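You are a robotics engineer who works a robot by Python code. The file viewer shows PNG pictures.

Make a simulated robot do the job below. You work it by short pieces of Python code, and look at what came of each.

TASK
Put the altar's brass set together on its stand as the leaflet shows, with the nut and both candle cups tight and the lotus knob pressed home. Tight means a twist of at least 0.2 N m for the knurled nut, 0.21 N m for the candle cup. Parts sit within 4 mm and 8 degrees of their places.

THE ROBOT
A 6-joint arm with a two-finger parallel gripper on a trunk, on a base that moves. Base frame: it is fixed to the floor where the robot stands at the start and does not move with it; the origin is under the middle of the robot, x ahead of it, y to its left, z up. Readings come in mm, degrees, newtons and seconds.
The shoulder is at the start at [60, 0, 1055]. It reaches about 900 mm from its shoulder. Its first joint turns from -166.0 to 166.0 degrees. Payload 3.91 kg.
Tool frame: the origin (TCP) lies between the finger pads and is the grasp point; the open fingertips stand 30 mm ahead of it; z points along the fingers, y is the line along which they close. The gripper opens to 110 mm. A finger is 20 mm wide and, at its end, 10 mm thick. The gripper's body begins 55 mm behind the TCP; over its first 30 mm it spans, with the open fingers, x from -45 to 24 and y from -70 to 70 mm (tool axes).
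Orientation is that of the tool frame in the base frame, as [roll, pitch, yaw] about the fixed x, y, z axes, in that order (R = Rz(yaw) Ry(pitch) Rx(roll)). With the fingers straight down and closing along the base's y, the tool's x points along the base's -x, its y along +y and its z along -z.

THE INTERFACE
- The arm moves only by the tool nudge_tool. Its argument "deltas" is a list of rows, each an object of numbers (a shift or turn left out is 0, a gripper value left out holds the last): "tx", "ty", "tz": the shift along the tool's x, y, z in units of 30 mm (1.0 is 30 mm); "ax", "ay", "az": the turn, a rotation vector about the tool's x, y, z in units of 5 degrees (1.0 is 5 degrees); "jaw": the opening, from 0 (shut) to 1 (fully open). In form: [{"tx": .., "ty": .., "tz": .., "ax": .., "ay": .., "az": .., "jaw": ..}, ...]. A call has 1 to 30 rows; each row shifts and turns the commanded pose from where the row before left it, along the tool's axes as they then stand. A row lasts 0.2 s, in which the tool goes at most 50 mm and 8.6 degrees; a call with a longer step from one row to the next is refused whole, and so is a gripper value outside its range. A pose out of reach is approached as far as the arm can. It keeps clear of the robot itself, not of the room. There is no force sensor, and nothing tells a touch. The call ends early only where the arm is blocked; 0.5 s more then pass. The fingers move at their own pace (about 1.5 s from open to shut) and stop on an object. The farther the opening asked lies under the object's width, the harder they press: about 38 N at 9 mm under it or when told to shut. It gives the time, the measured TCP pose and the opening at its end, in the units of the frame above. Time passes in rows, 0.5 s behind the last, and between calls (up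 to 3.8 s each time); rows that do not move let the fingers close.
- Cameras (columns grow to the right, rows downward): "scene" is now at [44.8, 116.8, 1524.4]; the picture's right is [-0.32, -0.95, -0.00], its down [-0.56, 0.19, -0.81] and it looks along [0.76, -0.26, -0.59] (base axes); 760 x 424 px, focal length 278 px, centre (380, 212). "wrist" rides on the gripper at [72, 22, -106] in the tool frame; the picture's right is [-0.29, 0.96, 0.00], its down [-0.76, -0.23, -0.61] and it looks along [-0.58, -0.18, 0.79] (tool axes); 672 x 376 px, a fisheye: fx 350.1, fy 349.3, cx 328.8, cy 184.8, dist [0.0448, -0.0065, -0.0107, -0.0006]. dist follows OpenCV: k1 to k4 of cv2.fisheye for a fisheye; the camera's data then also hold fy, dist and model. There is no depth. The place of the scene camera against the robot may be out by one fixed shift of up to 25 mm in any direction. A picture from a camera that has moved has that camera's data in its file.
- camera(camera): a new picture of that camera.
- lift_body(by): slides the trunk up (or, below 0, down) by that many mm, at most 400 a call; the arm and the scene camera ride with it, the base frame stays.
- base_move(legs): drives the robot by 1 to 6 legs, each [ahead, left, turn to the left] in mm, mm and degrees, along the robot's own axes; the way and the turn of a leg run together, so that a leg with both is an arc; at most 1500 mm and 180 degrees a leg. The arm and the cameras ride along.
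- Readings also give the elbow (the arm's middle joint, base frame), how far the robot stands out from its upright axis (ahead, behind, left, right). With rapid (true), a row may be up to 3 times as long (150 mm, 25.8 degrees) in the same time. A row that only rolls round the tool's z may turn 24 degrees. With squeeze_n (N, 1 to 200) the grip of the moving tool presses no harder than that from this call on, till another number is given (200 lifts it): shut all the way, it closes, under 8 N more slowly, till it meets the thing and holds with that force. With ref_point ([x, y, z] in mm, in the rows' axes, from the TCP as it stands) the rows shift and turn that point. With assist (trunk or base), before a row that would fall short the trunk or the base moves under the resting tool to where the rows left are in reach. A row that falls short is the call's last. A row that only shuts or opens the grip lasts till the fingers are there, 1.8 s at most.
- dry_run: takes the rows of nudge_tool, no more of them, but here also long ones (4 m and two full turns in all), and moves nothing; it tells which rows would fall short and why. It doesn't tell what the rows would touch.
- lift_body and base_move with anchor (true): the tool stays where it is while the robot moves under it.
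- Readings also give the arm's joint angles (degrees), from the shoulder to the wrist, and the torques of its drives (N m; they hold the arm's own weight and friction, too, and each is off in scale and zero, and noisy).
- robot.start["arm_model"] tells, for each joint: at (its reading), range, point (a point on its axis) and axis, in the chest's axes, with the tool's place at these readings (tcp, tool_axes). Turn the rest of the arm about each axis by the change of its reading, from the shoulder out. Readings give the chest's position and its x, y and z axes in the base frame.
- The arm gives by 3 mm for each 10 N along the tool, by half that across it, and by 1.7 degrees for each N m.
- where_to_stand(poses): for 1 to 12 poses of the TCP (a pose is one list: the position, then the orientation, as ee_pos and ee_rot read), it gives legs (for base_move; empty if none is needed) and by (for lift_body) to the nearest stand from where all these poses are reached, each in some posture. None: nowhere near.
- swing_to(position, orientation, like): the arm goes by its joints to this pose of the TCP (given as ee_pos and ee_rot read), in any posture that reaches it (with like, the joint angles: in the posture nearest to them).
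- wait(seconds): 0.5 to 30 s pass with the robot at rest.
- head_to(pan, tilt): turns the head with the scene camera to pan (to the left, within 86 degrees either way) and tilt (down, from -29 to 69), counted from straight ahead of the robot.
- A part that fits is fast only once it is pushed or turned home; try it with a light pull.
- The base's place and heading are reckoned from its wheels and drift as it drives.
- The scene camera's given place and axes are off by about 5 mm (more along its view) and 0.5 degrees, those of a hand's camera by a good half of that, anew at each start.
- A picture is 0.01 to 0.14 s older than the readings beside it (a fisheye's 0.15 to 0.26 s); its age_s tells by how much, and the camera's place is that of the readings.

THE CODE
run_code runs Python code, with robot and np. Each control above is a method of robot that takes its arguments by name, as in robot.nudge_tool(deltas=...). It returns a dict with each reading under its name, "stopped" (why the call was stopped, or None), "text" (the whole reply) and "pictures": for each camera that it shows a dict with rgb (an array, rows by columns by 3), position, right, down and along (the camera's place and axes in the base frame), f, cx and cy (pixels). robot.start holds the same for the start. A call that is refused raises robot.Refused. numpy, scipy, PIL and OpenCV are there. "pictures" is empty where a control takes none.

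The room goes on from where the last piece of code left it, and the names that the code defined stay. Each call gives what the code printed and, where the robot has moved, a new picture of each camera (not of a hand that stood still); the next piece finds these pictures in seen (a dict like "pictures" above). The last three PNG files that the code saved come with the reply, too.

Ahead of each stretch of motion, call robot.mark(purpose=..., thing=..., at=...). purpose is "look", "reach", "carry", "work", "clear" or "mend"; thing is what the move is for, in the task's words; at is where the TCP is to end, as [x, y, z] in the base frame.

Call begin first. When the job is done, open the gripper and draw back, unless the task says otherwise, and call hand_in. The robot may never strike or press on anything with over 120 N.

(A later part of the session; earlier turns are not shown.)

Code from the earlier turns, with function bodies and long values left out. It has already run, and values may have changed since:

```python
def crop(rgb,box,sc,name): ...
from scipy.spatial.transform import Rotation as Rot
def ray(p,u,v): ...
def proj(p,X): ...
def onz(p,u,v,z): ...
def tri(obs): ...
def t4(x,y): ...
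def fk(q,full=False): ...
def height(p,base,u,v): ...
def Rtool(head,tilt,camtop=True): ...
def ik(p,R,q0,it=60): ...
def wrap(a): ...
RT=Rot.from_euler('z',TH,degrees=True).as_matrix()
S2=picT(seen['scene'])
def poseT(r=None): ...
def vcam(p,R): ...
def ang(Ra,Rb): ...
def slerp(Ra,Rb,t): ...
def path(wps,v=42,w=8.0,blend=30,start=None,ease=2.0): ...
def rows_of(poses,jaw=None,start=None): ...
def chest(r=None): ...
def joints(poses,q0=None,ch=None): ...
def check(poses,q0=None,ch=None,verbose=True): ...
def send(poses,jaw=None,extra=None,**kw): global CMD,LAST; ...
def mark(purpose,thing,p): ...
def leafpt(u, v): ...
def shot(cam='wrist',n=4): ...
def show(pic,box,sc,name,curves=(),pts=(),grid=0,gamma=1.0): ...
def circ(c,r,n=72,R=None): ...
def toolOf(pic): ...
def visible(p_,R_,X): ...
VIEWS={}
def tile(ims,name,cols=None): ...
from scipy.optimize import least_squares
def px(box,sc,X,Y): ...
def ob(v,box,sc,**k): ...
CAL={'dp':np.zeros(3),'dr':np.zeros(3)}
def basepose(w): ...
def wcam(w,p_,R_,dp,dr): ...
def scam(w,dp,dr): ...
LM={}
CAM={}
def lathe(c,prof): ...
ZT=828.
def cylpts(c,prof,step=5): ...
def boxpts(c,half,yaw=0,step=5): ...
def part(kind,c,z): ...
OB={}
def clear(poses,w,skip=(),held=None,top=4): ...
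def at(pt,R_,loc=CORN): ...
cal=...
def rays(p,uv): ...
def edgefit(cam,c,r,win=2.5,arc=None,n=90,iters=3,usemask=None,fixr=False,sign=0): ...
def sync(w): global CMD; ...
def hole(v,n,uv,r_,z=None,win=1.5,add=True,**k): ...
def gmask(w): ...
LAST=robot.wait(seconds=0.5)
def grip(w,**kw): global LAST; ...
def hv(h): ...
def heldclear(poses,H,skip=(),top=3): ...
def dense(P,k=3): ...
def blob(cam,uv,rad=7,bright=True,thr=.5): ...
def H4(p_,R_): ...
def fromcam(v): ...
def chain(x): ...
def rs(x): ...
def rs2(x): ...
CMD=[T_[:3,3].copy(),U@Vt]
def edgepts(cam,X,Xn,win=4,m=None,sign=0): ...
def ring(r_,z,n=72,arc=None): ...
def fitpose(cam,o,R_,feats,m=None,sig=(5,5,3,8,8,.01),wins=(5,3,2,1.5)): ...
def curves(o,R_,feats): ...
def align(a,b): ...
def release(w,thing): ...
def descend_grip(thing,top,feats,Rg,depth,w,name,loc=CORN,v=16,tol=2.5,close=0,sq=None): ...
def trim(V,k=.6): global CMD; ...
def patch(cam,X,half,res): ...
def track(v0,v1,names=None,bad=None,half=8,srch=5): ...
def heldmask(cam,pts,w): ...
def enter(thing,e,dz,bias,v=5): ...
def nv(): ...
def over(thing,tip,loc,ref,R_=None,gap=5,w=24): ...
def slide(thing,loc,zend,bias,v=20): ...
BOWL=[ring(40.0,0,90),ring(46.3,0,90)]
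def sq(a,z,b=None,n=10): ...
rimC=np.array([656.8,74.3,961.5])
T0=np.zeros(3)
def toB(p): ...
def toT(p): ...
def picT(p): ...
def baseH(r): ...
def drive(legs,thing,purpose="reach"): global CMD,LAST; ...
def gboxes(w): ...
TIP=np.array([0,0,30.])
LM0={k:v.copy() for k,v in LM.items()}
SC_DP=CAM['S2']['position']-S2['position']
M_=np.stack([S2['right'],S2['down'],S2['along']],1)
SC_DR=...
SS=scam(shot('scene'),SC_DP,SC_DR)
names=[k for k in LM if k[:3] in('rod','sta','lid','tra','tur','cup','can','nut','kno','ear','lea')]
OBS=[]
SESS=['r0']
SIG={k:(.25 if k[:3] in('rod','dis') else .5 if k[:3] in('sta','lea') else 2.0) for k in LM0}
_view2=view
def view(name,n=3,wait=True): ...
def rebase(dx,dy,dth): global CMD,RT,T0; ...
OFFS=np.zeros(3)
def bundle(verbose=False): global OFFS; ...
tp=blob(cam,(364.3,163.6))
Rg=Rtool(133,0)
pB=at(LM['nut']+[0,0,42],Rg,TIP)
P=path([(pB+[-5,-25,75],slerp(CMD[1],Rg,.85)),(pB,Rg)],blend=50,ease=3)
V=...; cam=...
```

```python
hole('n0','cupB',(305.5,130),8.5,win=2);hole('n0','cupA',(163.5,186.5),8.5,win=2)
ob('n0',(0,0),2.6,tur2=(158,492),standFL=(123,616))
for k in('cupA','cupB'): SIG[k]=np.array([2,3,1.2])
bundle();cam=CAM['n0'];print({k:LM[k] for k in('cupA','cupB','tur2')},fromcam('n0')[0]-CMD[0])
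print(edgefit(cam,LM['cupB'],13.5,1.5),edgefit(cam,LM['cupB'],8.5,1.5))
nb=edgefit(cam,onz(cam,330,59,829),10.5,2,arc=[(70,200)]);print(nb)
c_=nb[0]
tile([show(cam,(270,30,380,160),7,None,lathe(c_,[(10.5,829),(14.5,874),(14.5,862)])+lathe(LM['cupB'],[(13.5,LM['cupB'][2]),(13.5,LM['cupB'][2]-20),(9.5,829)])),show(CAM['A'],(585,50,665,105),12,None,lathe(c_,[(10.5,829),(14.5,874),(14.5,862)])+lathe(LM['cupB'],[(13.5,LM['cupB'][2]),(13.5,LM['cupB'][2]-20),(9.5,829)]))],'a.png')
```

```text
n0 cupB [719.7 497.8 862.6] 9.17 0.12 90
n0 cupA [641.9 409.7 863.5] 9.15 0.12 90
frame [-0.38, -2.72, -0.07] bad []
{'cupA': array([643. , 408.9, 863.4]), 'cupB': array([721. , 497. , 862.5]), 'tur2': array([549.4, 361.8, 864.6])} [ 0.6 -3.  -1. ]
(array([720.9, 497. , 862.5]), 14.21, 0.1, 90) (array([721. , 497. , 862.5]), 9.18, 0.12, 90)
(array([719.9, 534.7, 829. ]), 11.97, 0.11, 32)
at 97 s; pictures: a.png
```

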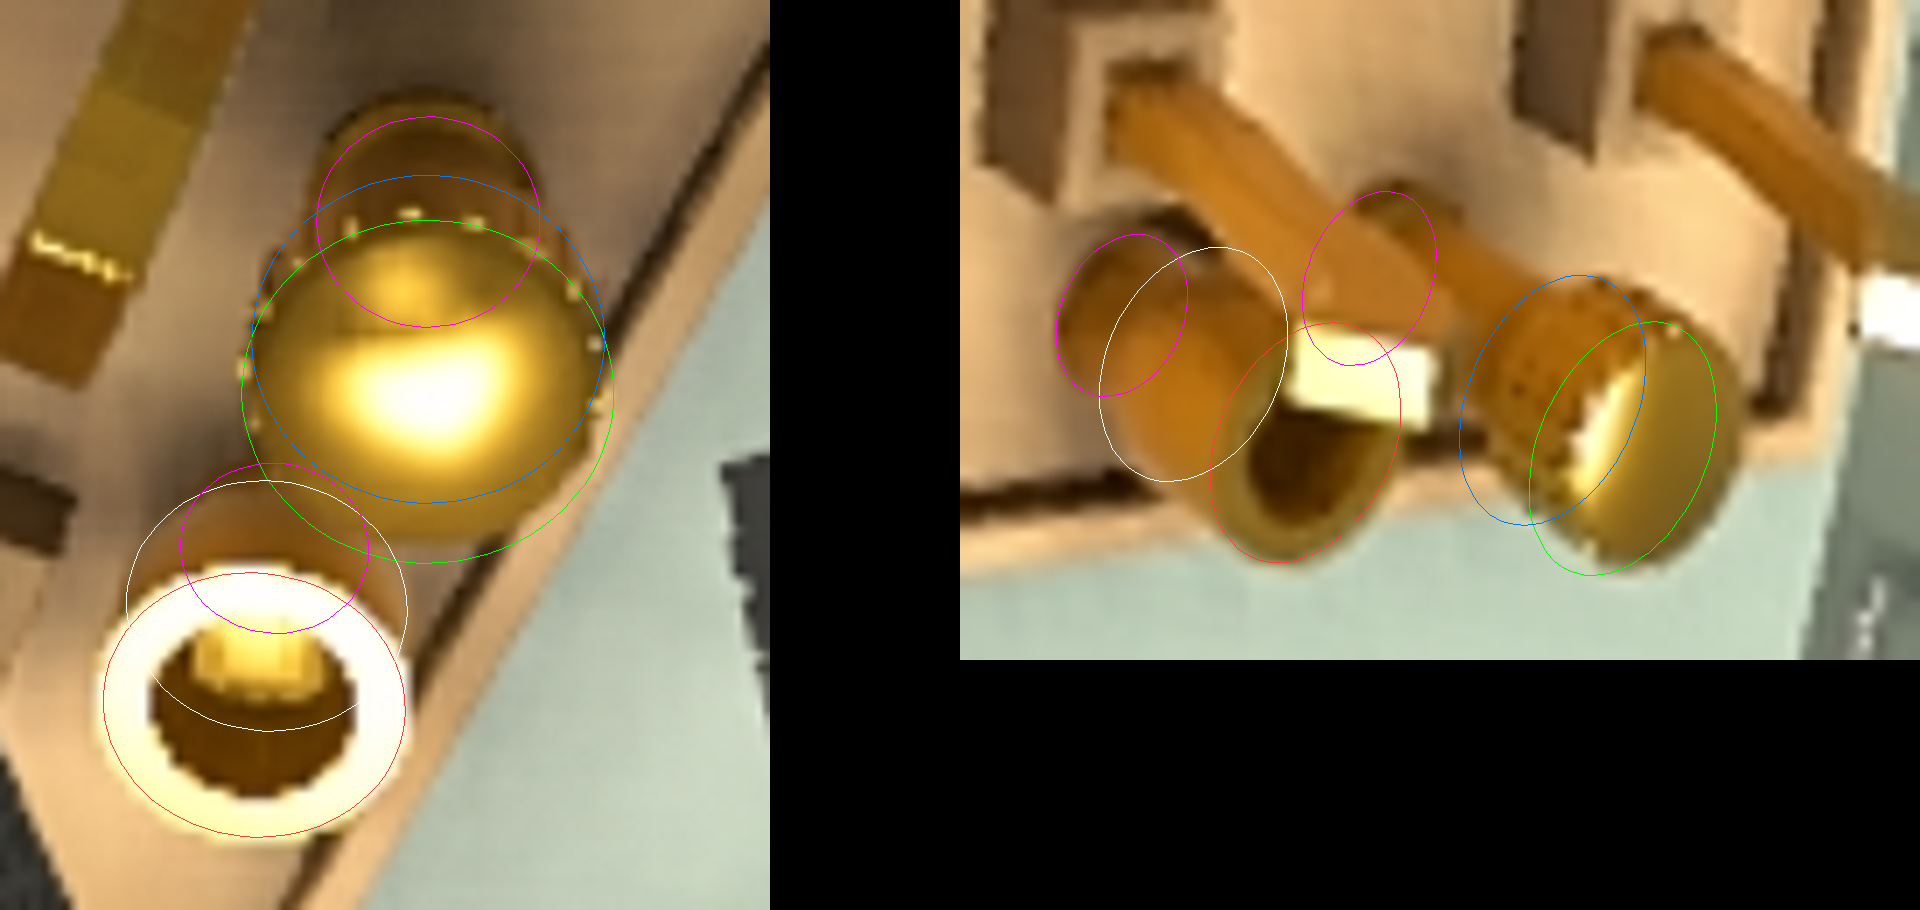

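```python
nt,e=tri([(cam,*px((270,30),7,427,380)),(CAM['A'],*px((585,50),12,1645-960,447))]);print(nt,e)
NUT=[ring(14.3,0,40,arc=(215,410)),ring(12.0,-45,30,arc=(70,195))]
o,Ro=fitpose(cam,nt,np.eye(3),NUT,None,sig=(5,5,1,.01,.01,.01),wins=(3,2,1.5));print(o)
LM['nut']=o.copy();OB['nut']=part('nut',o,ZT);OB['cupB']=part('cup',LM['cupB'],ZT)
OB['ear1']=OB['ear1']+[-2,0,0]
trim(VIEWS['n0'],.8)
clear([(at(o-[0,0,11],Rg,TIP),Rg)],46,skip=('nut',))
HTOP=descend_grip("knurled nut",o,NUT,Rg,11,46,'n1',loc=TIP,v=14,tol=1.8);print(HTOP)
```

```text
[718.9 536.4 875.4] [0. 0.]
fit [1.39, -3.05, -7.06, -0.0, -0.0, -0.0] n 70 med px 0.28
[720.3 533.4 868.4]
clear [('cupB', (4.0, 'tip', 0)), ('ear1', (14.1, 'fing', 0)), ('ear2', (18.3, 'tip', 0)), ('tray', (29.4, 'tip', 0))]
rows 7 ik True margin [129.  45.  99.  25. 164.  30.  90.] maxstep [0. 1. 0. 1. 0. 1. 0.] end [-35.  73.   0.  29.   0.  78.  82.]
t 98.2 at [720.3 532.5 887.8] err [-0.  -0.9  0.4] rot [-0.2 -0.2 -0.1] w 46.5 q [-36.  73.   0.  29.  -0.  78.  82.] tq [0.06, -30.96, -0.19, -9.84, 0.08, -0.15, -0.08]
n1 pic-cmd [-1.  -1.3  0.5] [-0.25, -0.25, 0.06]
fit [0.05, -0.03, 4.44, 0.0, -0.0, 0.0] n 69 med px 0.26
part minus grip point [ 0.3  1.2 14.8]
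grip 25.5 None [-0.1 -0.9  0.9] [-0.83, -29.61, -0.01, -9.46, 0.07, -0.04, -0.01]
[ 0.6  1.1 15.2]
at 100 s; pictures: scene, wrist, g.png
```

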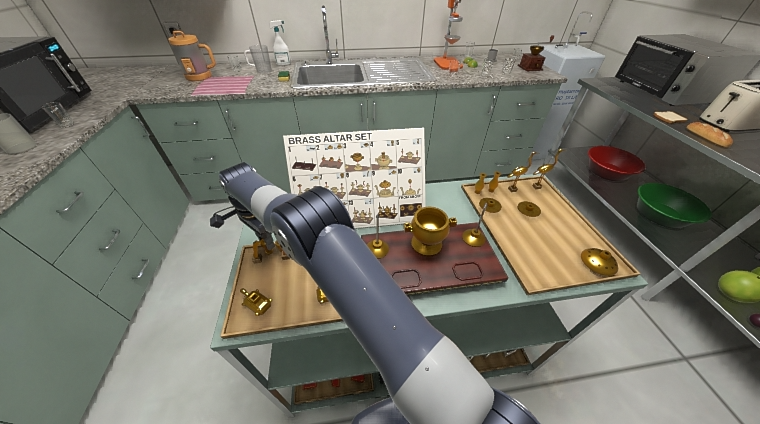

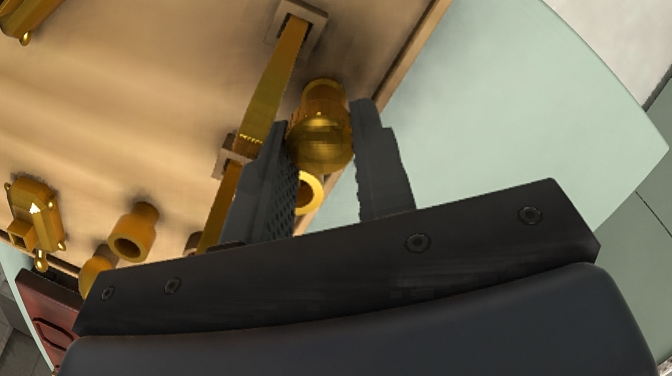

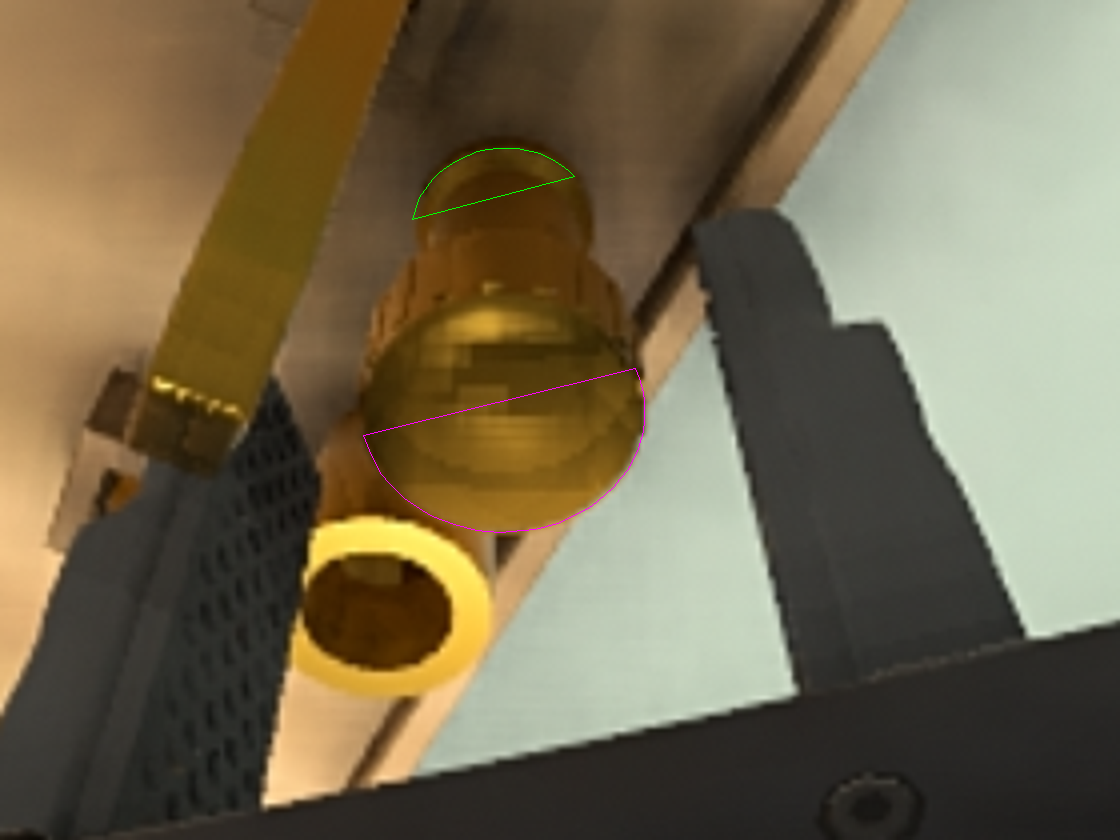

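```python
del OB['nut']
HBOT=np.array([1.8,0,60.3]);HELD=(part('nut',CMD[0]+CMD[1]@HBOT,0)+[0,0,(CMD[0]+CMD[1]@HBOT)[2]]-CMD[0])@CMD[1]
T=LM['rodC_t'];Rp=Rtool(330,0);pp=at(T+[0,0,10],Rp,HBOT)
W=[(CMD[0]+[0,0,105],CMD[1]),(np.array([665,400,1078.]),Rtool(200,0)),(np.array([657,200,1090.]),Rtool(280,0)),(np.r_[pp[:2],1065],Rtool(325,0)),(pp+[0,0,35],Rp),(pp,Rp)]
P=path(W,blend=[40,50,40,35,10],w=8.2,ease=2.5)
if check(P) and heldclear(dense(P),HELD,skip=('rodC',))>4 and clear(dense(P),26)>3:
    mark("carry","knurled nut",pp);r=send(P)
    V=view('n2');cam=cal(V);p_,R_=basepose(V);nb=p_+R_@HBOT;print(nb,T)
    show(cam,(0,0,672,290),2.6,'a.png',lathe(nb,[(12,nb[2]),(14.3,nb[2]+47)])+lathe(rimC,[(40,962),(46.3,962)])+[circ(T,2.85)],pts=[LM[k] for k in names])
```

```text
rows 30 ik True margin [129.  46.  99.  22. 164.  26.  12.] maxstep [ 3.  4.  0.  5.  0.  5. 11.] end [   9.   37.    0.   78.    0.   65. -160.]
held [('ear1', (9.3, 4)), ('cupB', (10.1, 0)), ('bowl', (24.3, 89))]
clear [('cupB', (4.4, 'tip', 1)), ('ear1', (11.4, 'fing', 0)), ('bowl', (13.9, 'tip', 88)), ('ear2', (27.1, 'tip', 0))]
t 105.9 at [658.5  74.7 987.5] err [ 3.4 -0.8 -1.3] rot [-0.1 -0.3  0.1] w 25.4 q [   9.   37.    0.   78.   -0.   64. -159.] tq [-0.29, -21.53, -0.04, -9.27, -0.02, -0.05, -0.02]
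n2 pic-cmd [ 3.  -1.  -0.3] [-0.13, -0.3, 0.13]
[660.   73.2 927.7] [656.7  74.5 918.5]
at 106 s; pictures: scene, wrist, a.png
```

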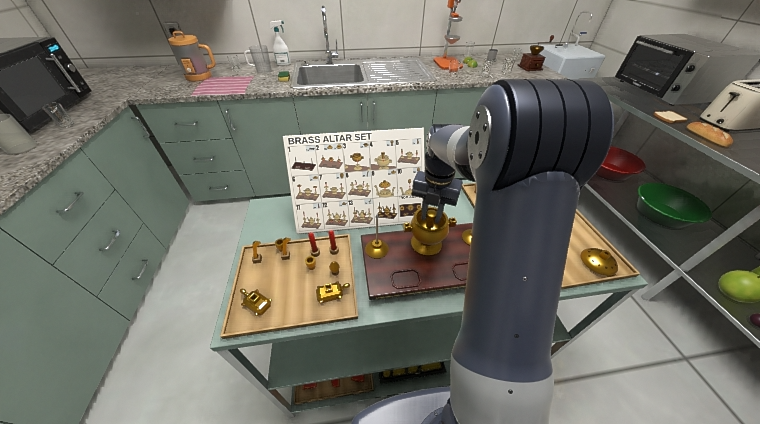

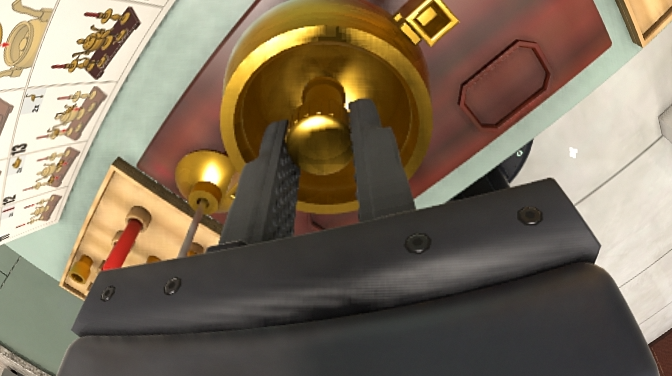

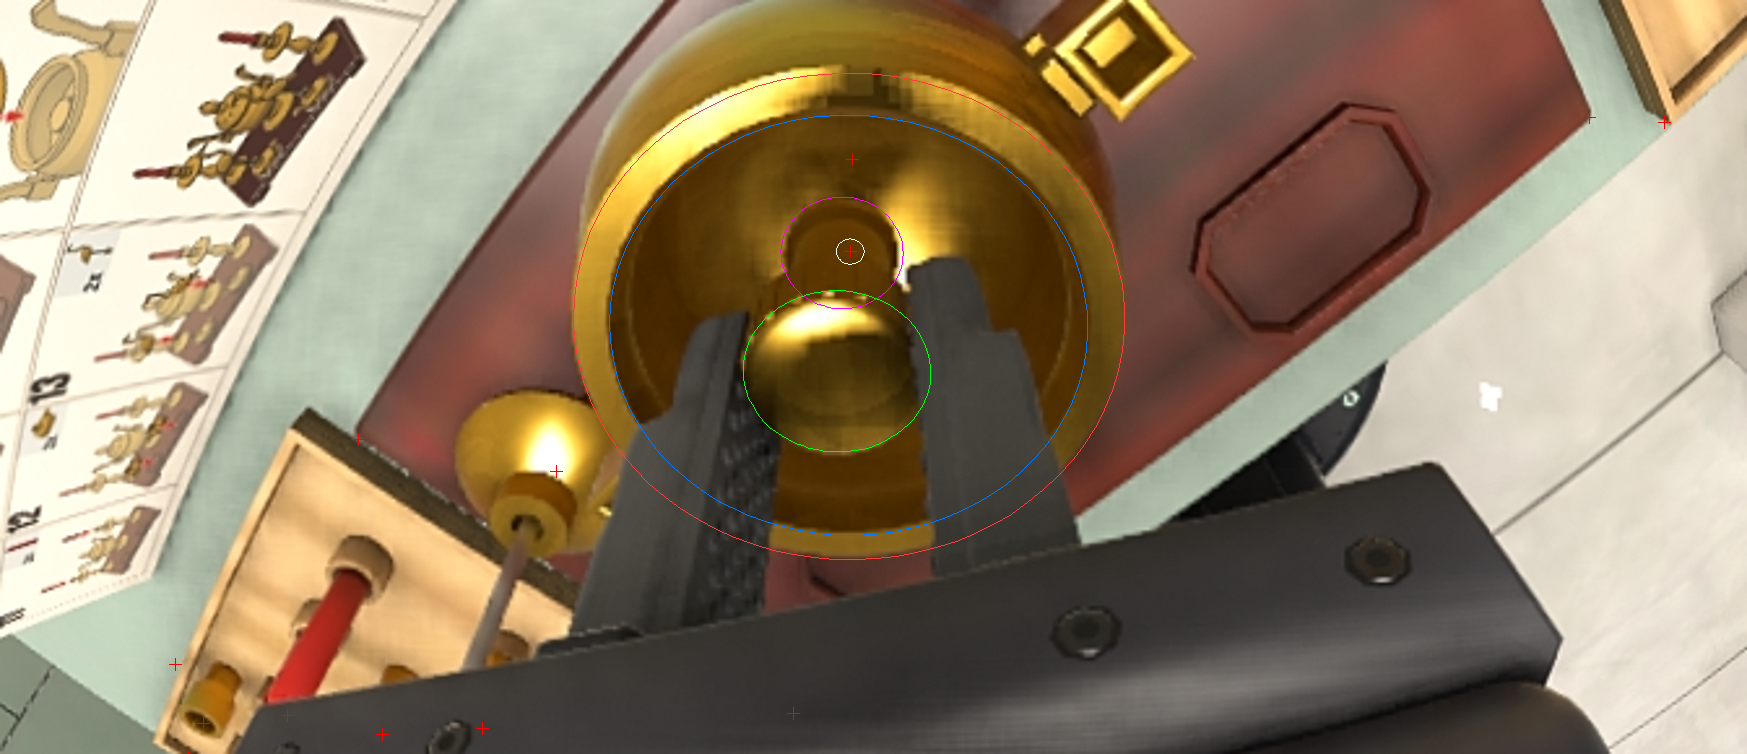

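```python
m26=gmask(26)
a1=edgefit(cam,[656.8,74.3,962],40,2,usemask=m26);a2=edgefit(cam,a1[0],46.3,1.2,usemask=m26);print(a1,a2)
b1=edgefit(cam,nb,11,1.5,arc=[(255,410)]);print(b1)
b2=edgefit(cam,nb+[0,0,46.5],14.3,1.5,arc=[(90,235)]);print(b2)
for z in (-3,0,3): print(z,R_.T@(edgefit(cam,nb+[0,0,z],11,1.5,arc=[(255,410)])[0]-p_),R_.T@(edgefit(cam,nb+[0,0,46.5+z],14.3,1.5,arc=[(90,235)])[0]-p_))
tile([show(cam,(270,60,380,190),7,None,[circ(*b1[:2]),circ(*b2[:2])],gamma=.6),show(cam,(270,60,380,190),7,None,gamma=.6)],'a.png')
```

```text
(array([657.5,  73.6, 962. ]), 40.27, 0.07, 60) (array([657.5,  73.6, 962. ]), 46.34, 0.08, 65)
(array([660.5,  72.7, 927.7]), 11.06, 0.1, 38)
(array([658.2,  75.2, 974.2]), 12.62, 0.11, 36)
-3 [ 1.2 -0.2 63.3] [-0.4  1.  16.8]
0 [ 2.4  0.2 60.3] [-0.5 -0.8 13.8]
3 [ 2.5  0.4 57.3] [ 3.1  0.2 10.8]
at 106 s; pictures: a.png
```

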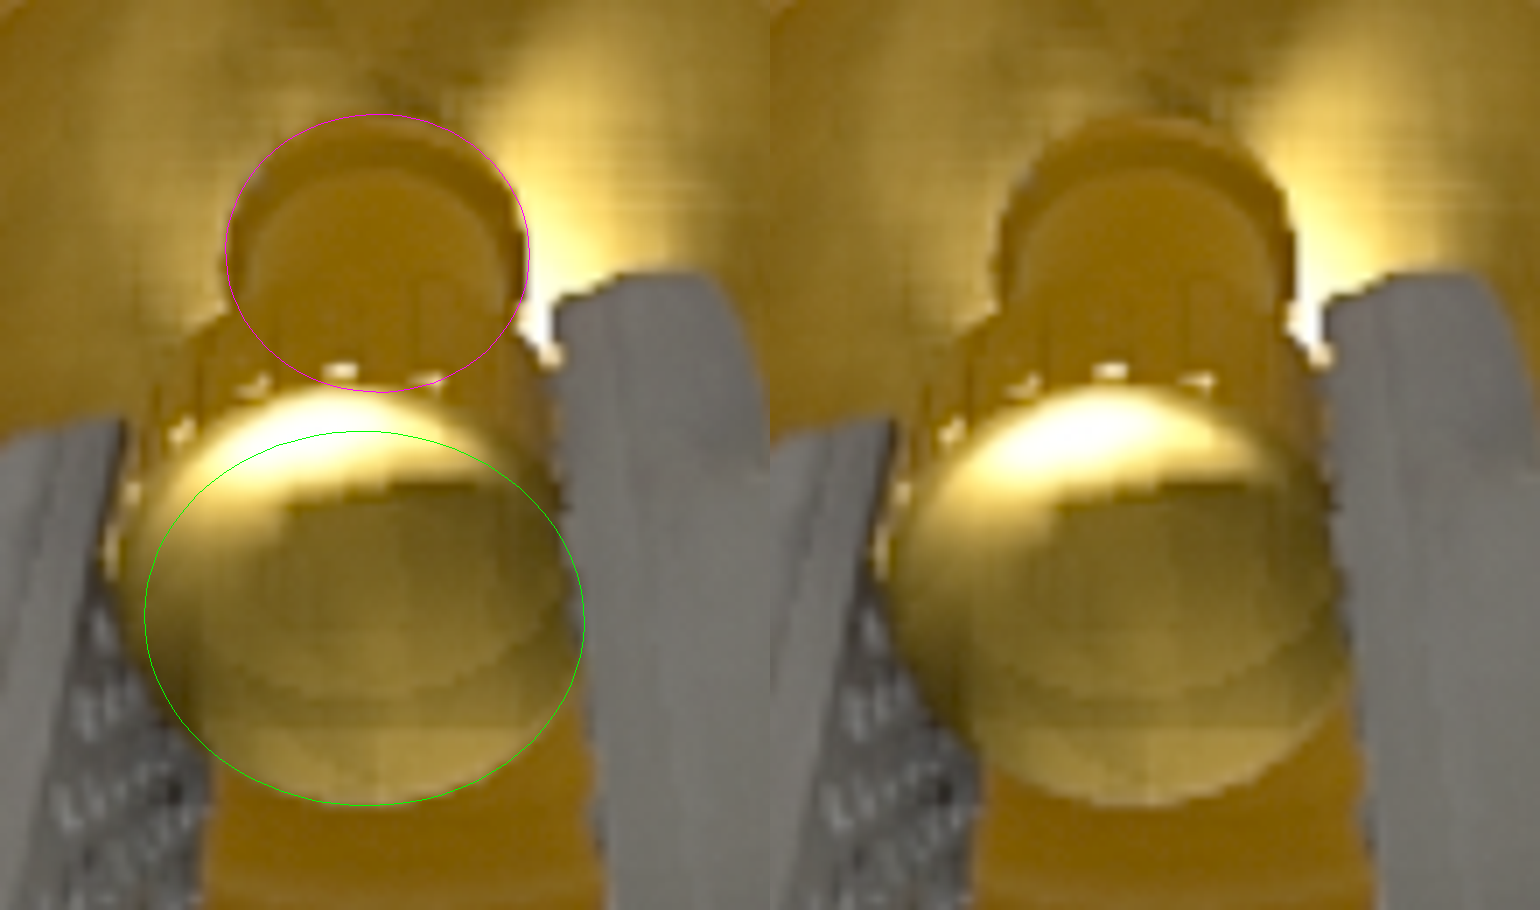

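```python
HBOT=np.array([2.0,0.1,60.3])
def rimerr(name,loc,w=26,show_=True):
    V=view(name);cam=cal(V);p_,R_=basepose(V);mm=gmask(w)
    a1=edgefit(cam,[657,74,962],40.1,2.5,usemask=mm);a2=edgefit(cam,a1[0],46.3,1.2,usemask=mm);c_=(a1[0]+a2[0])/2+[-.25,.3,0]
    b=p_+R_@loc;e=np.r_[(b-c_)[:2],b[2]-LM['rodC_t'][2]];print('rim',c_,a1[1],a2[1],'err',e,'pose-cmd',p_-CMD[0])
    if show_: show(cam,(180,0,500,240),4,'a.png',[circ(*a1[:2]),circ(*a2[:2]),circ(b,11),circ(b+[0,0,46.5],14.3)])
    return e,p_-CMD[0]
t=CMD[0]+[-2.2,.8,-6]
mark("carry","knurled nut",t);send(path([(t+[0,0,5],CMD[1]),(t,CMD[1])],v=4,blend=1,ease=1.5))
e,bias=rimerr('n3',HBOT)
```

```text
t 107.9 at [655.4  75.9 982.4] err [ 2.5 -0.3 -0.4] rot [-0.1 -0.3  0.1] w 25.4 q [   8.   37.    0.   79.   -0.   63. -159.] tq [-0.49, -21.01, -0.26, -8.44, -0.01, -0.18, -0.02]
n3 pic-cmd [ 0.8 -0.1  0.4] [-0.12, -0.36, 0.04]
rim [656.8  74.2 962. ] 40.15 46.27 err [-0.2  0.7  4. ] pose-cmd [ 1.6 -0.2 -0. ]
at 108 s; pictures: scene, wrist, a.png
```

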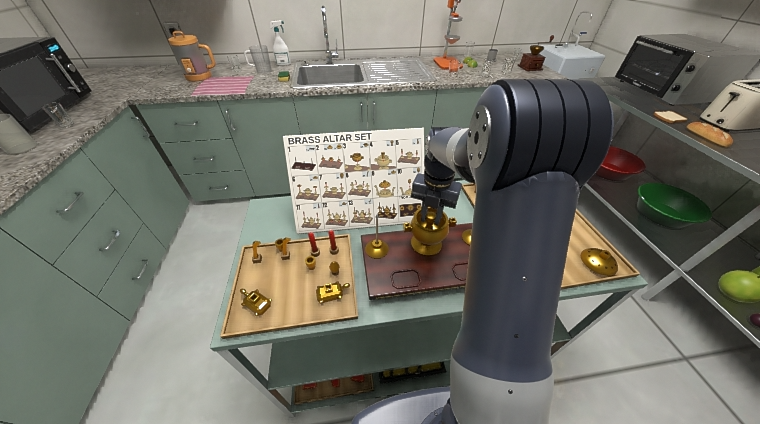

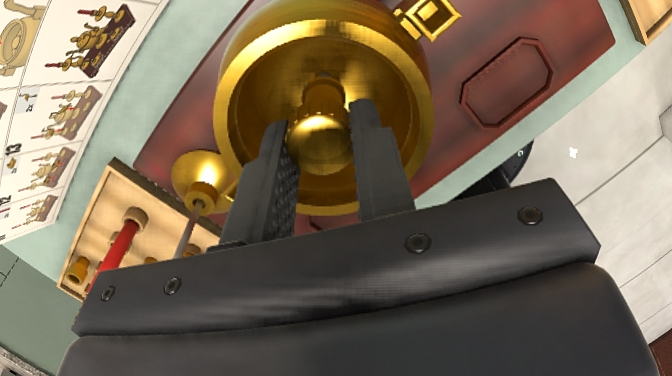

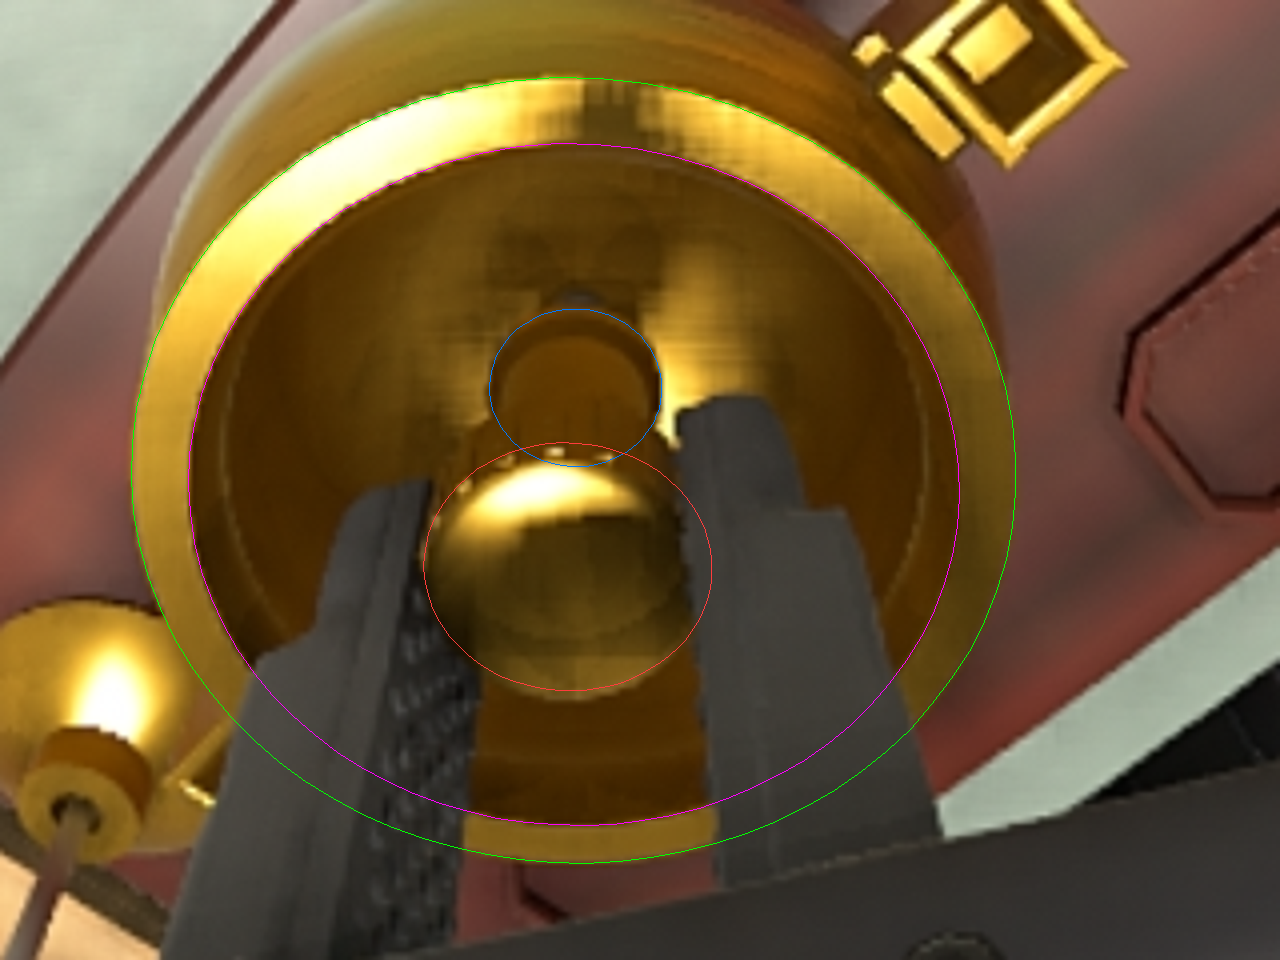

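```python
def feel(thing,steps,loc,bias,dxy=(0,0),v=4,lim=2.8,purpose="carry"):
    tq0=np.array(LAST['joint torques'])
    for i,dz in enumerate(steps):
        t=CMD[0]+([dxy[0],dxy[1],-dz] if i==0 else [0,0,-dz]);mark(purpose,thing,t)
        send(path([(t,CMD[1])],v=v,ease=1));p_,R_=poseT();dt=np.array(LAST['joint torques'])-tq0;g=p_-CMD[0]-bias
        print('   point',p_+R_@loc,'give',g,'dtq',dt)
        if dt[1]+dt[3]>2*lim or g[2]>3: return True
    return False
print(feel("knurled nut",[9,5,4,4],HBOT,bias,dxy=(.1,-.4)))
```

```text
t 109.5 at [653.5  74.7 973.8] err [ 0.5 -1.1 -0. ] rot [-0.1 -0.3  0.1] w 25.4 q [   8.   38.    0.   80.   -0.   62. -159.] tq [-0.83, -20.77, -0.25, -7.73, 0.0, 0.05, 0.0]
   point [655.5  73.5 913.5] give [-1.1 -1.  -0. ] dtq [-0.6  0.6 -0.   0.9  0.   0.2  0.1]
t 110.3 at [654.9  75.9 970. ] err [1.9 0.1 1.2] rot [-0.1 -0.3  0.1] w 25.4 q [   8.   38.    0.   80.   -0.   62. -159.] tq [-0.37, -21.19, -0.14, -8.24, 0.17, -0.19, -0.02]
   point [656.9  74.7 909.7] give [0.3 0.3 1.2] dtq [-0.1  0.1  0.1  0.4  0.2 -0.   0. ]
t 110.9 at [654.4  76.1 965.4] err [1.4 0.3 0.6] rot [-0.1 -0.2  0.1] w 25.4 q [   9.   38.    0.   80.   -0.   61. -159.] tq [0.15, -21.61, -0.02, -9.71, 0.12, -0.31, -0.1]
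   point [656.3  74.9 905.1] give [-0.2  0.4  0.6] dtq [ 0.4 -0.3  0.2 -1.   0.1 -0.2 -0.1]
t 111.4 at [654.8  75.1 963.8] err [ 1.8 -0.8  3. ] rot [-0.  -0.1  0. ] w 25.4 q [   9.   39.    0.   80.    0.   61. -159.] tq [0.92, -18.1, -0.17, -6.85, -0.13, -0.73, -0.07]
   point [656.6  73.9 903.5] give [ 0.1 -0.6  3. ] dtq [ 1.1  3.2  0.   1.8 -0.1 -0.6 -0. ]
False
at 111 s; pictures: scene, wrist
```

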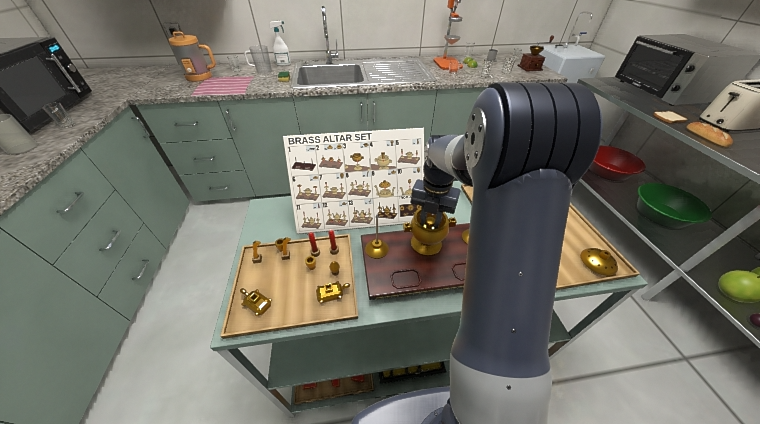

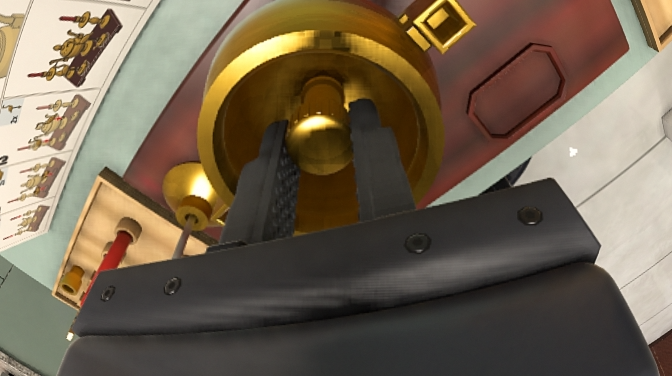

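```python
def turn(thing,deg,loc,dz=0,w=8.4,**kw):
    """clockwise from above, about the upright line through loc"""
    c=CMD[0]+CMD[1]@loc;N=max(2,int(np.ceil(abs(deg)/w))+(1 if abs(deg)>20 else 0));sp=np.ones(N)
    if abs(deg)>20: sp[0]=sp[-1]=.5
    S=np.cumsum(sp)/sp.sum();P=[]
    for s_ in S:
        R_=Rot.from_euler('z',-deg*s_,degrees=True).as_matrix()@CMD[1];P.append((c+[0,0,-dz*s_]-R_@loc,R_))
    assert check(P,verbose=False)
    mark("work",thing,P[-1][0]);send(P,**kw);p_,R_=poseT();print('   nut point',p_+R_@loc,'twist',LAST['joint torques'][6],'lag',round(float(np.degrees(Rot.from_matrix(R_@CMD[1].T).as_rotvec())[2]),2))
    return LAST['joint torques'][6]
for i in range(2):
    tq=turn("knurled nut",80,HBOT,.25,squeeze_n=20)
    if abs(tq)>.25: break
V=view('n4');cam=cal(V);p_,R_=basepose(V);print(p_+R_@HBOT,LAST['joint torques'])
show(cam,(100,0,580,260),3.4,'a.png',lathe(rimC,[(40,962)])+[circ(p_+R_@HBOT,11)],pts=[rimC+[.3,65,-16],rimC+[-.3,-65,-16]])
```

```text
t 114.0 at [657.9  75.2 964.1] err [ 2.4 -1.4  3.5] rot [-0.1 -0.1  0. ] w 25.4 q [  8.  39.   0.  80.  -0.  61. -79.] tq [0.67, -18.66, -0.18, -6.23, -0.15, 0.25, 0.01]
   nut point [657.2  73.2 903.8] twist 0.01 lag 0.03
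t 116.4 at [660.   74.4 964.4] err [3.3 0.1 4.1] rot [-0.1 -0.4  0.3] w 25.4 q [ 9. 39.  0. 79. -0. 61.  1.] tq [-2.22, -18.03, -0.04, -5.06, 0.88, 0.07, 0.05]
   nut point [658.4  74.8 904.1] twist 0.05 lag 0.33
n4 pic-cmd [ 2.  -1.5  4. ] [-0.2, -0.34, 0.34]
[657.7  73.9 904. ] [-2.36, -18.1, -0.16, -5.02, 0.86, 0.07, 0.0]
at 117 s; pictures: scene, wrist, a.png
```

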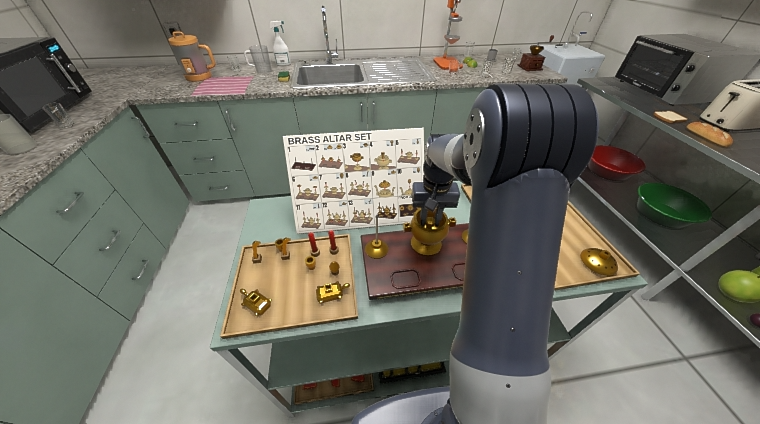

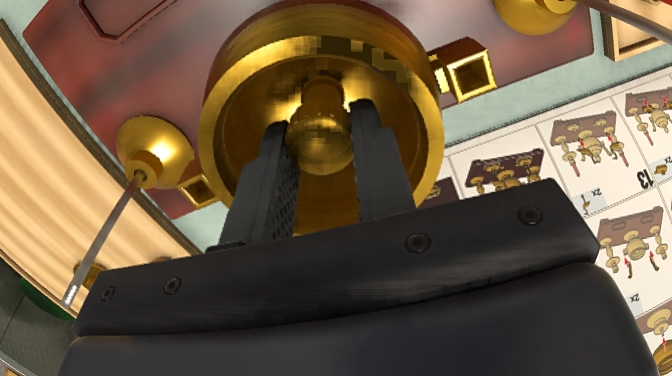

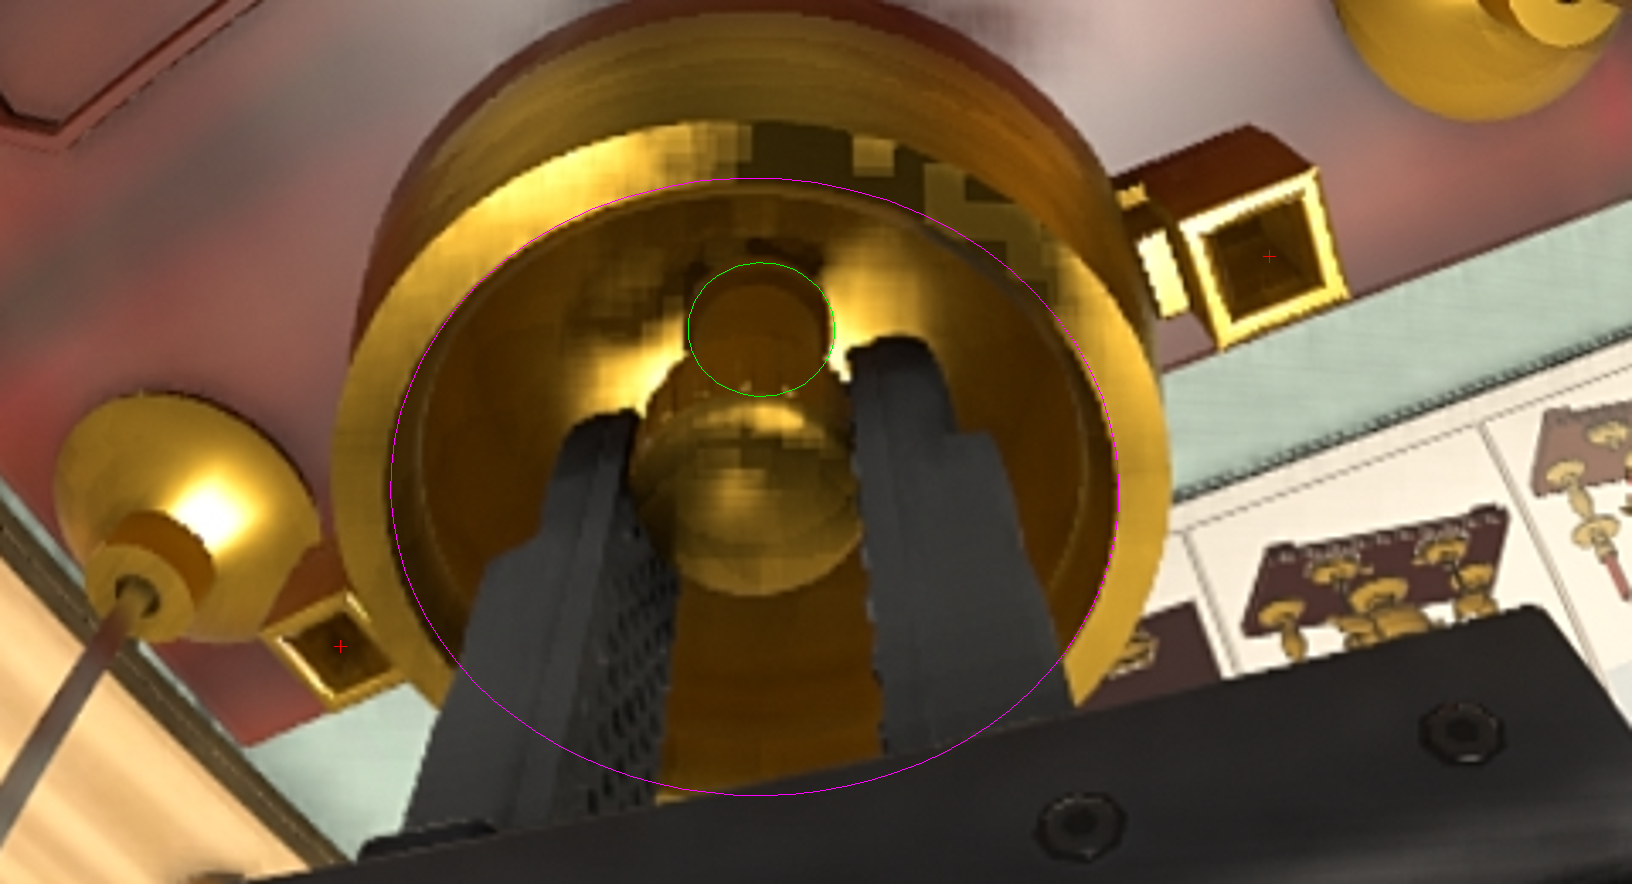

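```python
for i in range(2):
    tq=turn("knurled nut",82,HBOT,0)
    if abs(tq)>.25: break
V=view('n5');cam=cal(V);p_,R_=basepose(V);print(p_+R_@HBOT,LAST['joint torques'])
show(cam,(100,0,580,260),3.4,'a.png',lathe(rimC,[(40,962)])+[circ(p_+R_@HBOT,11)],pts=[rimC+[.3,65,-16],rimC+[-.3,-65,-16]])
```

```text
t 119.5 at [656.6  70.7 964.3] err [ 2.1 -2.   4. ] rot [-0.2 -0.1  0. ] w 25.4 q [ 9. 39.  0. 80. -0. 61. 82.] tq [-3.37, -19.8, -0.06, -6.23, 1.1, 0.03, 0.0]
   nut point [656.9  72.5 904. ] twist 0.0 lag 0.03
t 121.9 at [653.4  73.8 963.6] err [ 0.7 -0.8  3.3] rot [-0.1  0.1  0.3] w 25.4 q [  9.  39.   0.  80.  -0.  61. 164.] tq [-1.83, -18.11, -0.06, -6.17, 0.33, -0.36, 0.06]
   nut point [655.3  73.8 903.3] twist 0.06 lag 0.33
n5 pic-cmd [ 1.3 -1.2  2.8] [-0.19, -0.13, 0.32]
[655.7  73.5 903. ] [-1.43, -17.99, -0.24, -6.38, 0.44, -0.28, -0.04]
at 122 s; pictures: scene, wrist, a.png
```

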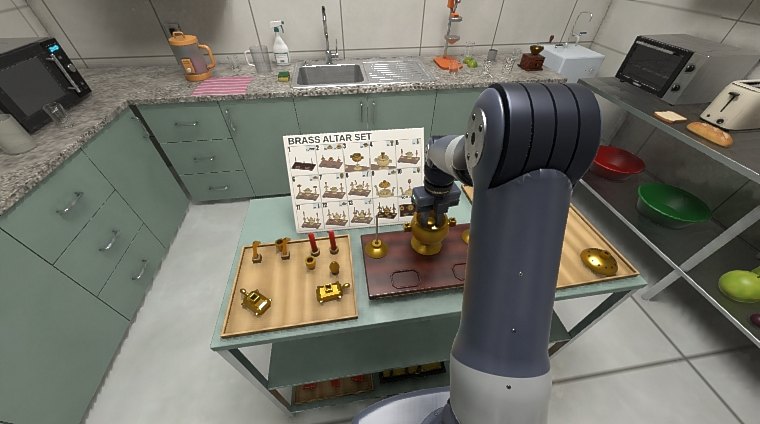

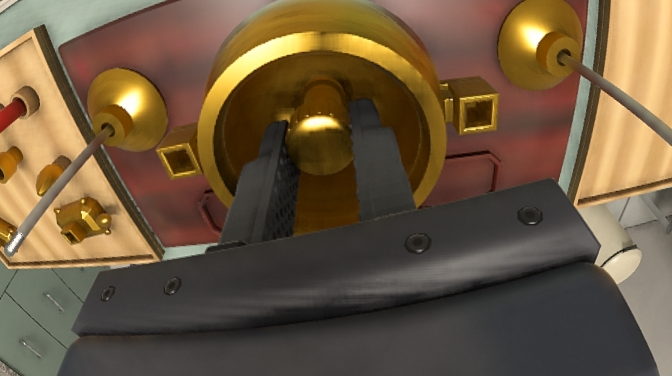

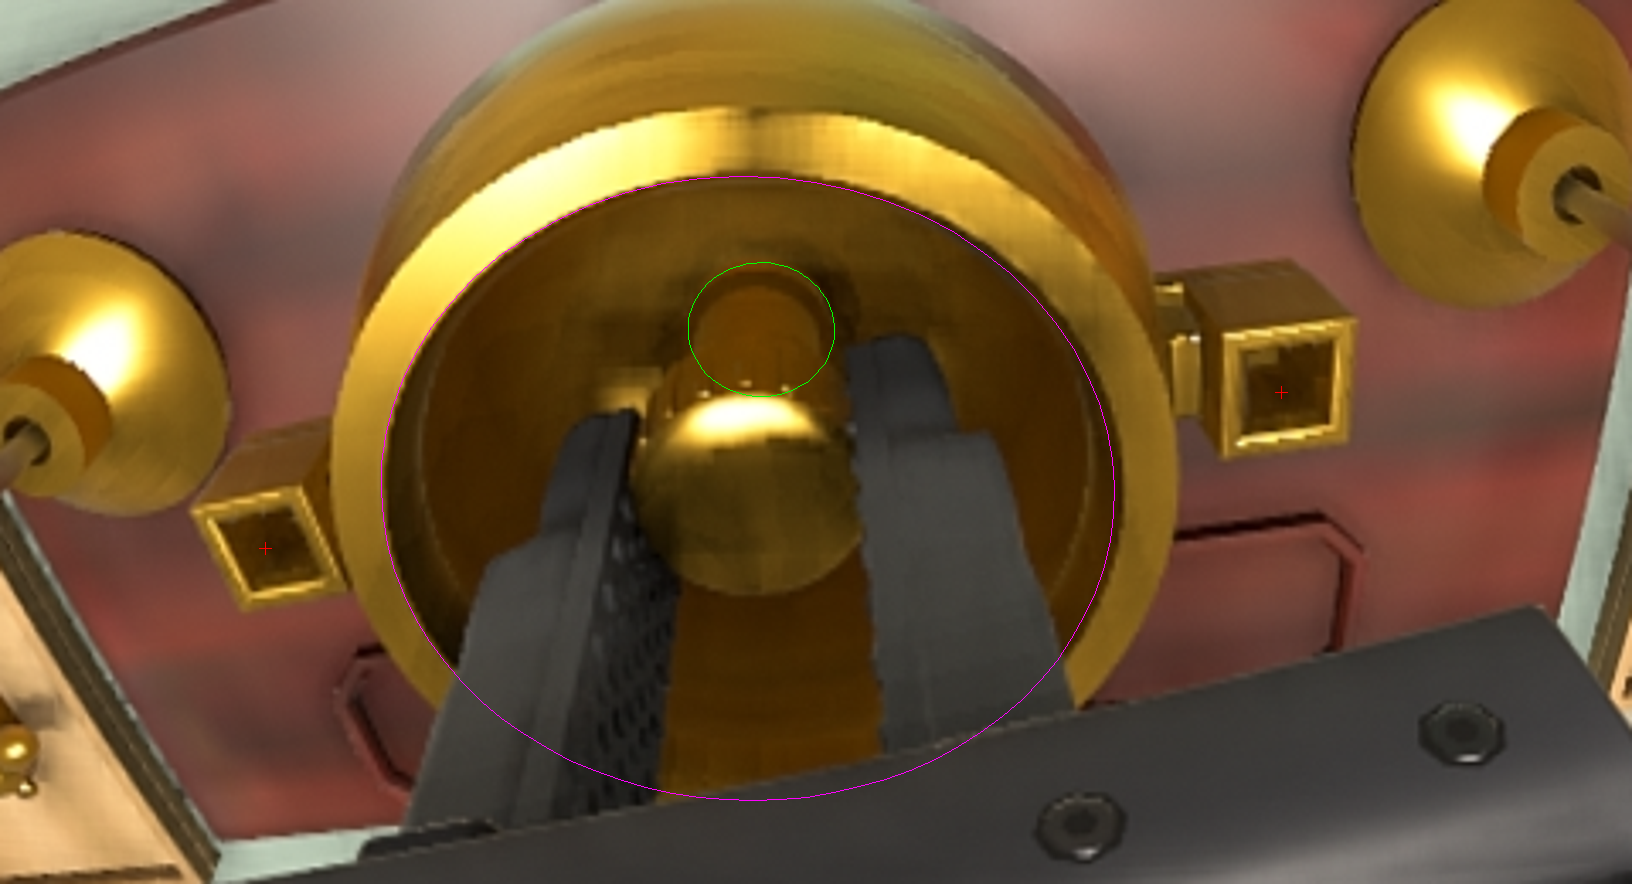

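```python
V6=view('n5b',wait=False)
for v in ('n2','n3','n4','n5'):
    c_=cal(VIEWS[v]);p_,R_=basepose(VIEWS[v])
    o,Ro=fitpose(c_,[657,74,962],np.eye(3),BOWL,m26,sig=(5,5,5,.01,.01,.01));print(v,o,'nut bottom under rim',(p_+R_@HBOT-o).round(2).tolist())
```

```text
n5b pic-cmd [ 1.3 -1.2  2.8] [-0.19, -0.13, 0.32]
fit [0.67, -0.55, 0.4, 0.0, 0.0, -0.0] n 126 med px 0.27
n2 [657.7  73.5 962.4] nut bottom under rim [2.5, -0.42, -34.69]
fit [0.1, -0.19, 0.16, 0.0, -0.0, -0.0] n 129 med px 0.23
n3 [657.1  73.8 962.2] nut bottom under rim [-0.55, 1.05, -39.61]
fit [-0.04, -0.3, 0.85, -0.0, -0.0, -0.0] n 109 med px 0.29
n4 [657.   73.7 962.8] nut bottom under rim [0.76, 0.2, -58.8]
fit [0.1, -0.49, 0.5, -0.0, -0.0, -0.0] n 112 med px 0.21
n5 [657.1  73.5 962.5] nut bottom under rim [-1.39, 0.04, -59.46]
at 122 s; pictures: none, as the robot has not moved
```

```python
def roll(deg,jaw=None,w=23,dz=0,**kw):
    """pure roll about the tool's z (clockwise from above when the fingers point down)"""
    N=max(1,int(np.ceil(abs(deg)/w))+(1 if abs(deg)>30 else 0));sp=np.ones(N)
    if abs(deg)>30: sp[0]=sp[-1]=.5
    return [(CMD[0].copy(),CMD[1]@Rot.from_euler('z',deg*s_,degrees=True).as_matrix()) for s_ in np.cumsum(sp)/sp.sum()]
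def rewind(thing,centre,back,wopen,sq):
    global CMD
    mark("work",thing,centre);grip(wopen,squeeze_n=200)
    R1=CMD[1]@Rot.from_euler('z',-6,degrees=True).as_matrix();P=[(np.array(centre,float),R1)]
    keep=CMD;CMD=[np.array(centre,float),R1];P+=roll(-(back-6));CMD=keep
    assert check(P);send(P);grip(0,squeeze_n=sq)
def screw(thing,steps,lim=.25):
    for d in steps:
        P=roll(d);assert check(P,verbose=False);mark("work",thing,CMD[0]);send(P);tq=LAST['joint torques'][6]
        print('   twist',tq,'lag',round(float(np.degrees(Rot.from_matrix(poseT()[1]@CMD[1].T).as_rotvec())[2]),2))
        if abs(tq)>lim: return True
    return False
rewind("knurled nut",[655.3,73.8,962.3],328,38,20)
done=screw("knurled nut",[82,82,82,82])
V=view('n6');cam=cal(V);p_,R_=basepose(V);print(done,LAST['joint torques'])
o,Ro=fitpose(cam,[657,74,962],np.eye(3),BOWL,m26,sig=(5,5,5,.01,.01,.01));print((p_-o).round(2).tolist())
show(cam,(100,0,580,260),3.4,'a.png',lathe(rimC,[(40,962)])+[circ(p_+R_@[0,0,59],11)],pts=[rimC+[.3,65,-16],rimC+[-.3,-65,-16]])
```

```text
grip 37.4 None [0.6 0.4 0.6] [-0.32, -21.27, -0.12, -7.78, -0.07, -0.19, -0.01]
rows 16 ik True margin [155.  79.  99.  72. 164.  54.   8.] maxstep [ 0.  0.  0.  1.  0.  1. 23.] end [   9.   39.    0.   80.    0.   61. -164.]
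t 126.6 at [656.6  73.2 962.4] err [ 1.3 -0.6  0.1] rot [ 0. -0.  0.] w 37.4 q [   9.   39.    0.   80.    0.   61. -163.] tq [-0.56, -21.67, 0.17, -8.08, -0.02, -0.1, -0.01]
grip 25.6 None [2.2 0.4 0.9] [1.32, -21.65, -0.3, -8.59, -0.33, 0.02, -0.01]
t 129.1 at [657.2  74.4 963.1] err [1.9 0.6 0.8] rot [ 0.2 -0.1  0.1] w 25.5 q [  9.  39.   0.  80.   0.  61. -82.] tq [-0.48, -22.12, -0.33, -8.04, 0.13, 0.0, 0.0]
   twist 0.0 lag 0.13
t 130.4 at [656.6  73.9 962.7] err [1.3 0.1 0.4] rot [-0.  -0.1 -0.4] w 25.5 q [ 9. 39.  0. 80.  0. 61.  1.] tq [-1.07, -20.76, 0.04, -9.06, 0.14, -0.33, -0.07]
   twist -0.07 lag -0.37
t 131.7 at [655.8  74.2 962.8] err [0.5 0.4 0.5] rot [-0.1  0.1  0. ] w 25.5 q [ 9. 39.  0. 80.  0. 61. 83.] tq [0.53, -21.79, -0.19, -9.95, -0.17, -0.4, -0.09]
   twist -0.09 lag 0.03
t 133.0 at [656.2  73.8 962.5] err [0.9 0.  0.2] rot [ 0.1  0.  -0.1] w 25.5 q [  9.  39.   0.  80.   0.  61. 165.] tq [1.03, -21.9, -0.22, -8.67, -0.34, -0.07, -0.01]
   twist -0.01 lag -0.07
n6 pic-cmd [ 2.1 -0.7 -0.3] [0.06, 0.02, -0.06]
False [1.12, -22.06, -0.16, -8.4, -0.41, -0.06, -0.09]
fit [-0.47, -0.9, 0.57, 0.0, 0.0, -0.0] n 107 med px 0.25
[0.25, 0.37, -0.3]
at 133 s; pictures: scene, wrist, a.png
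```

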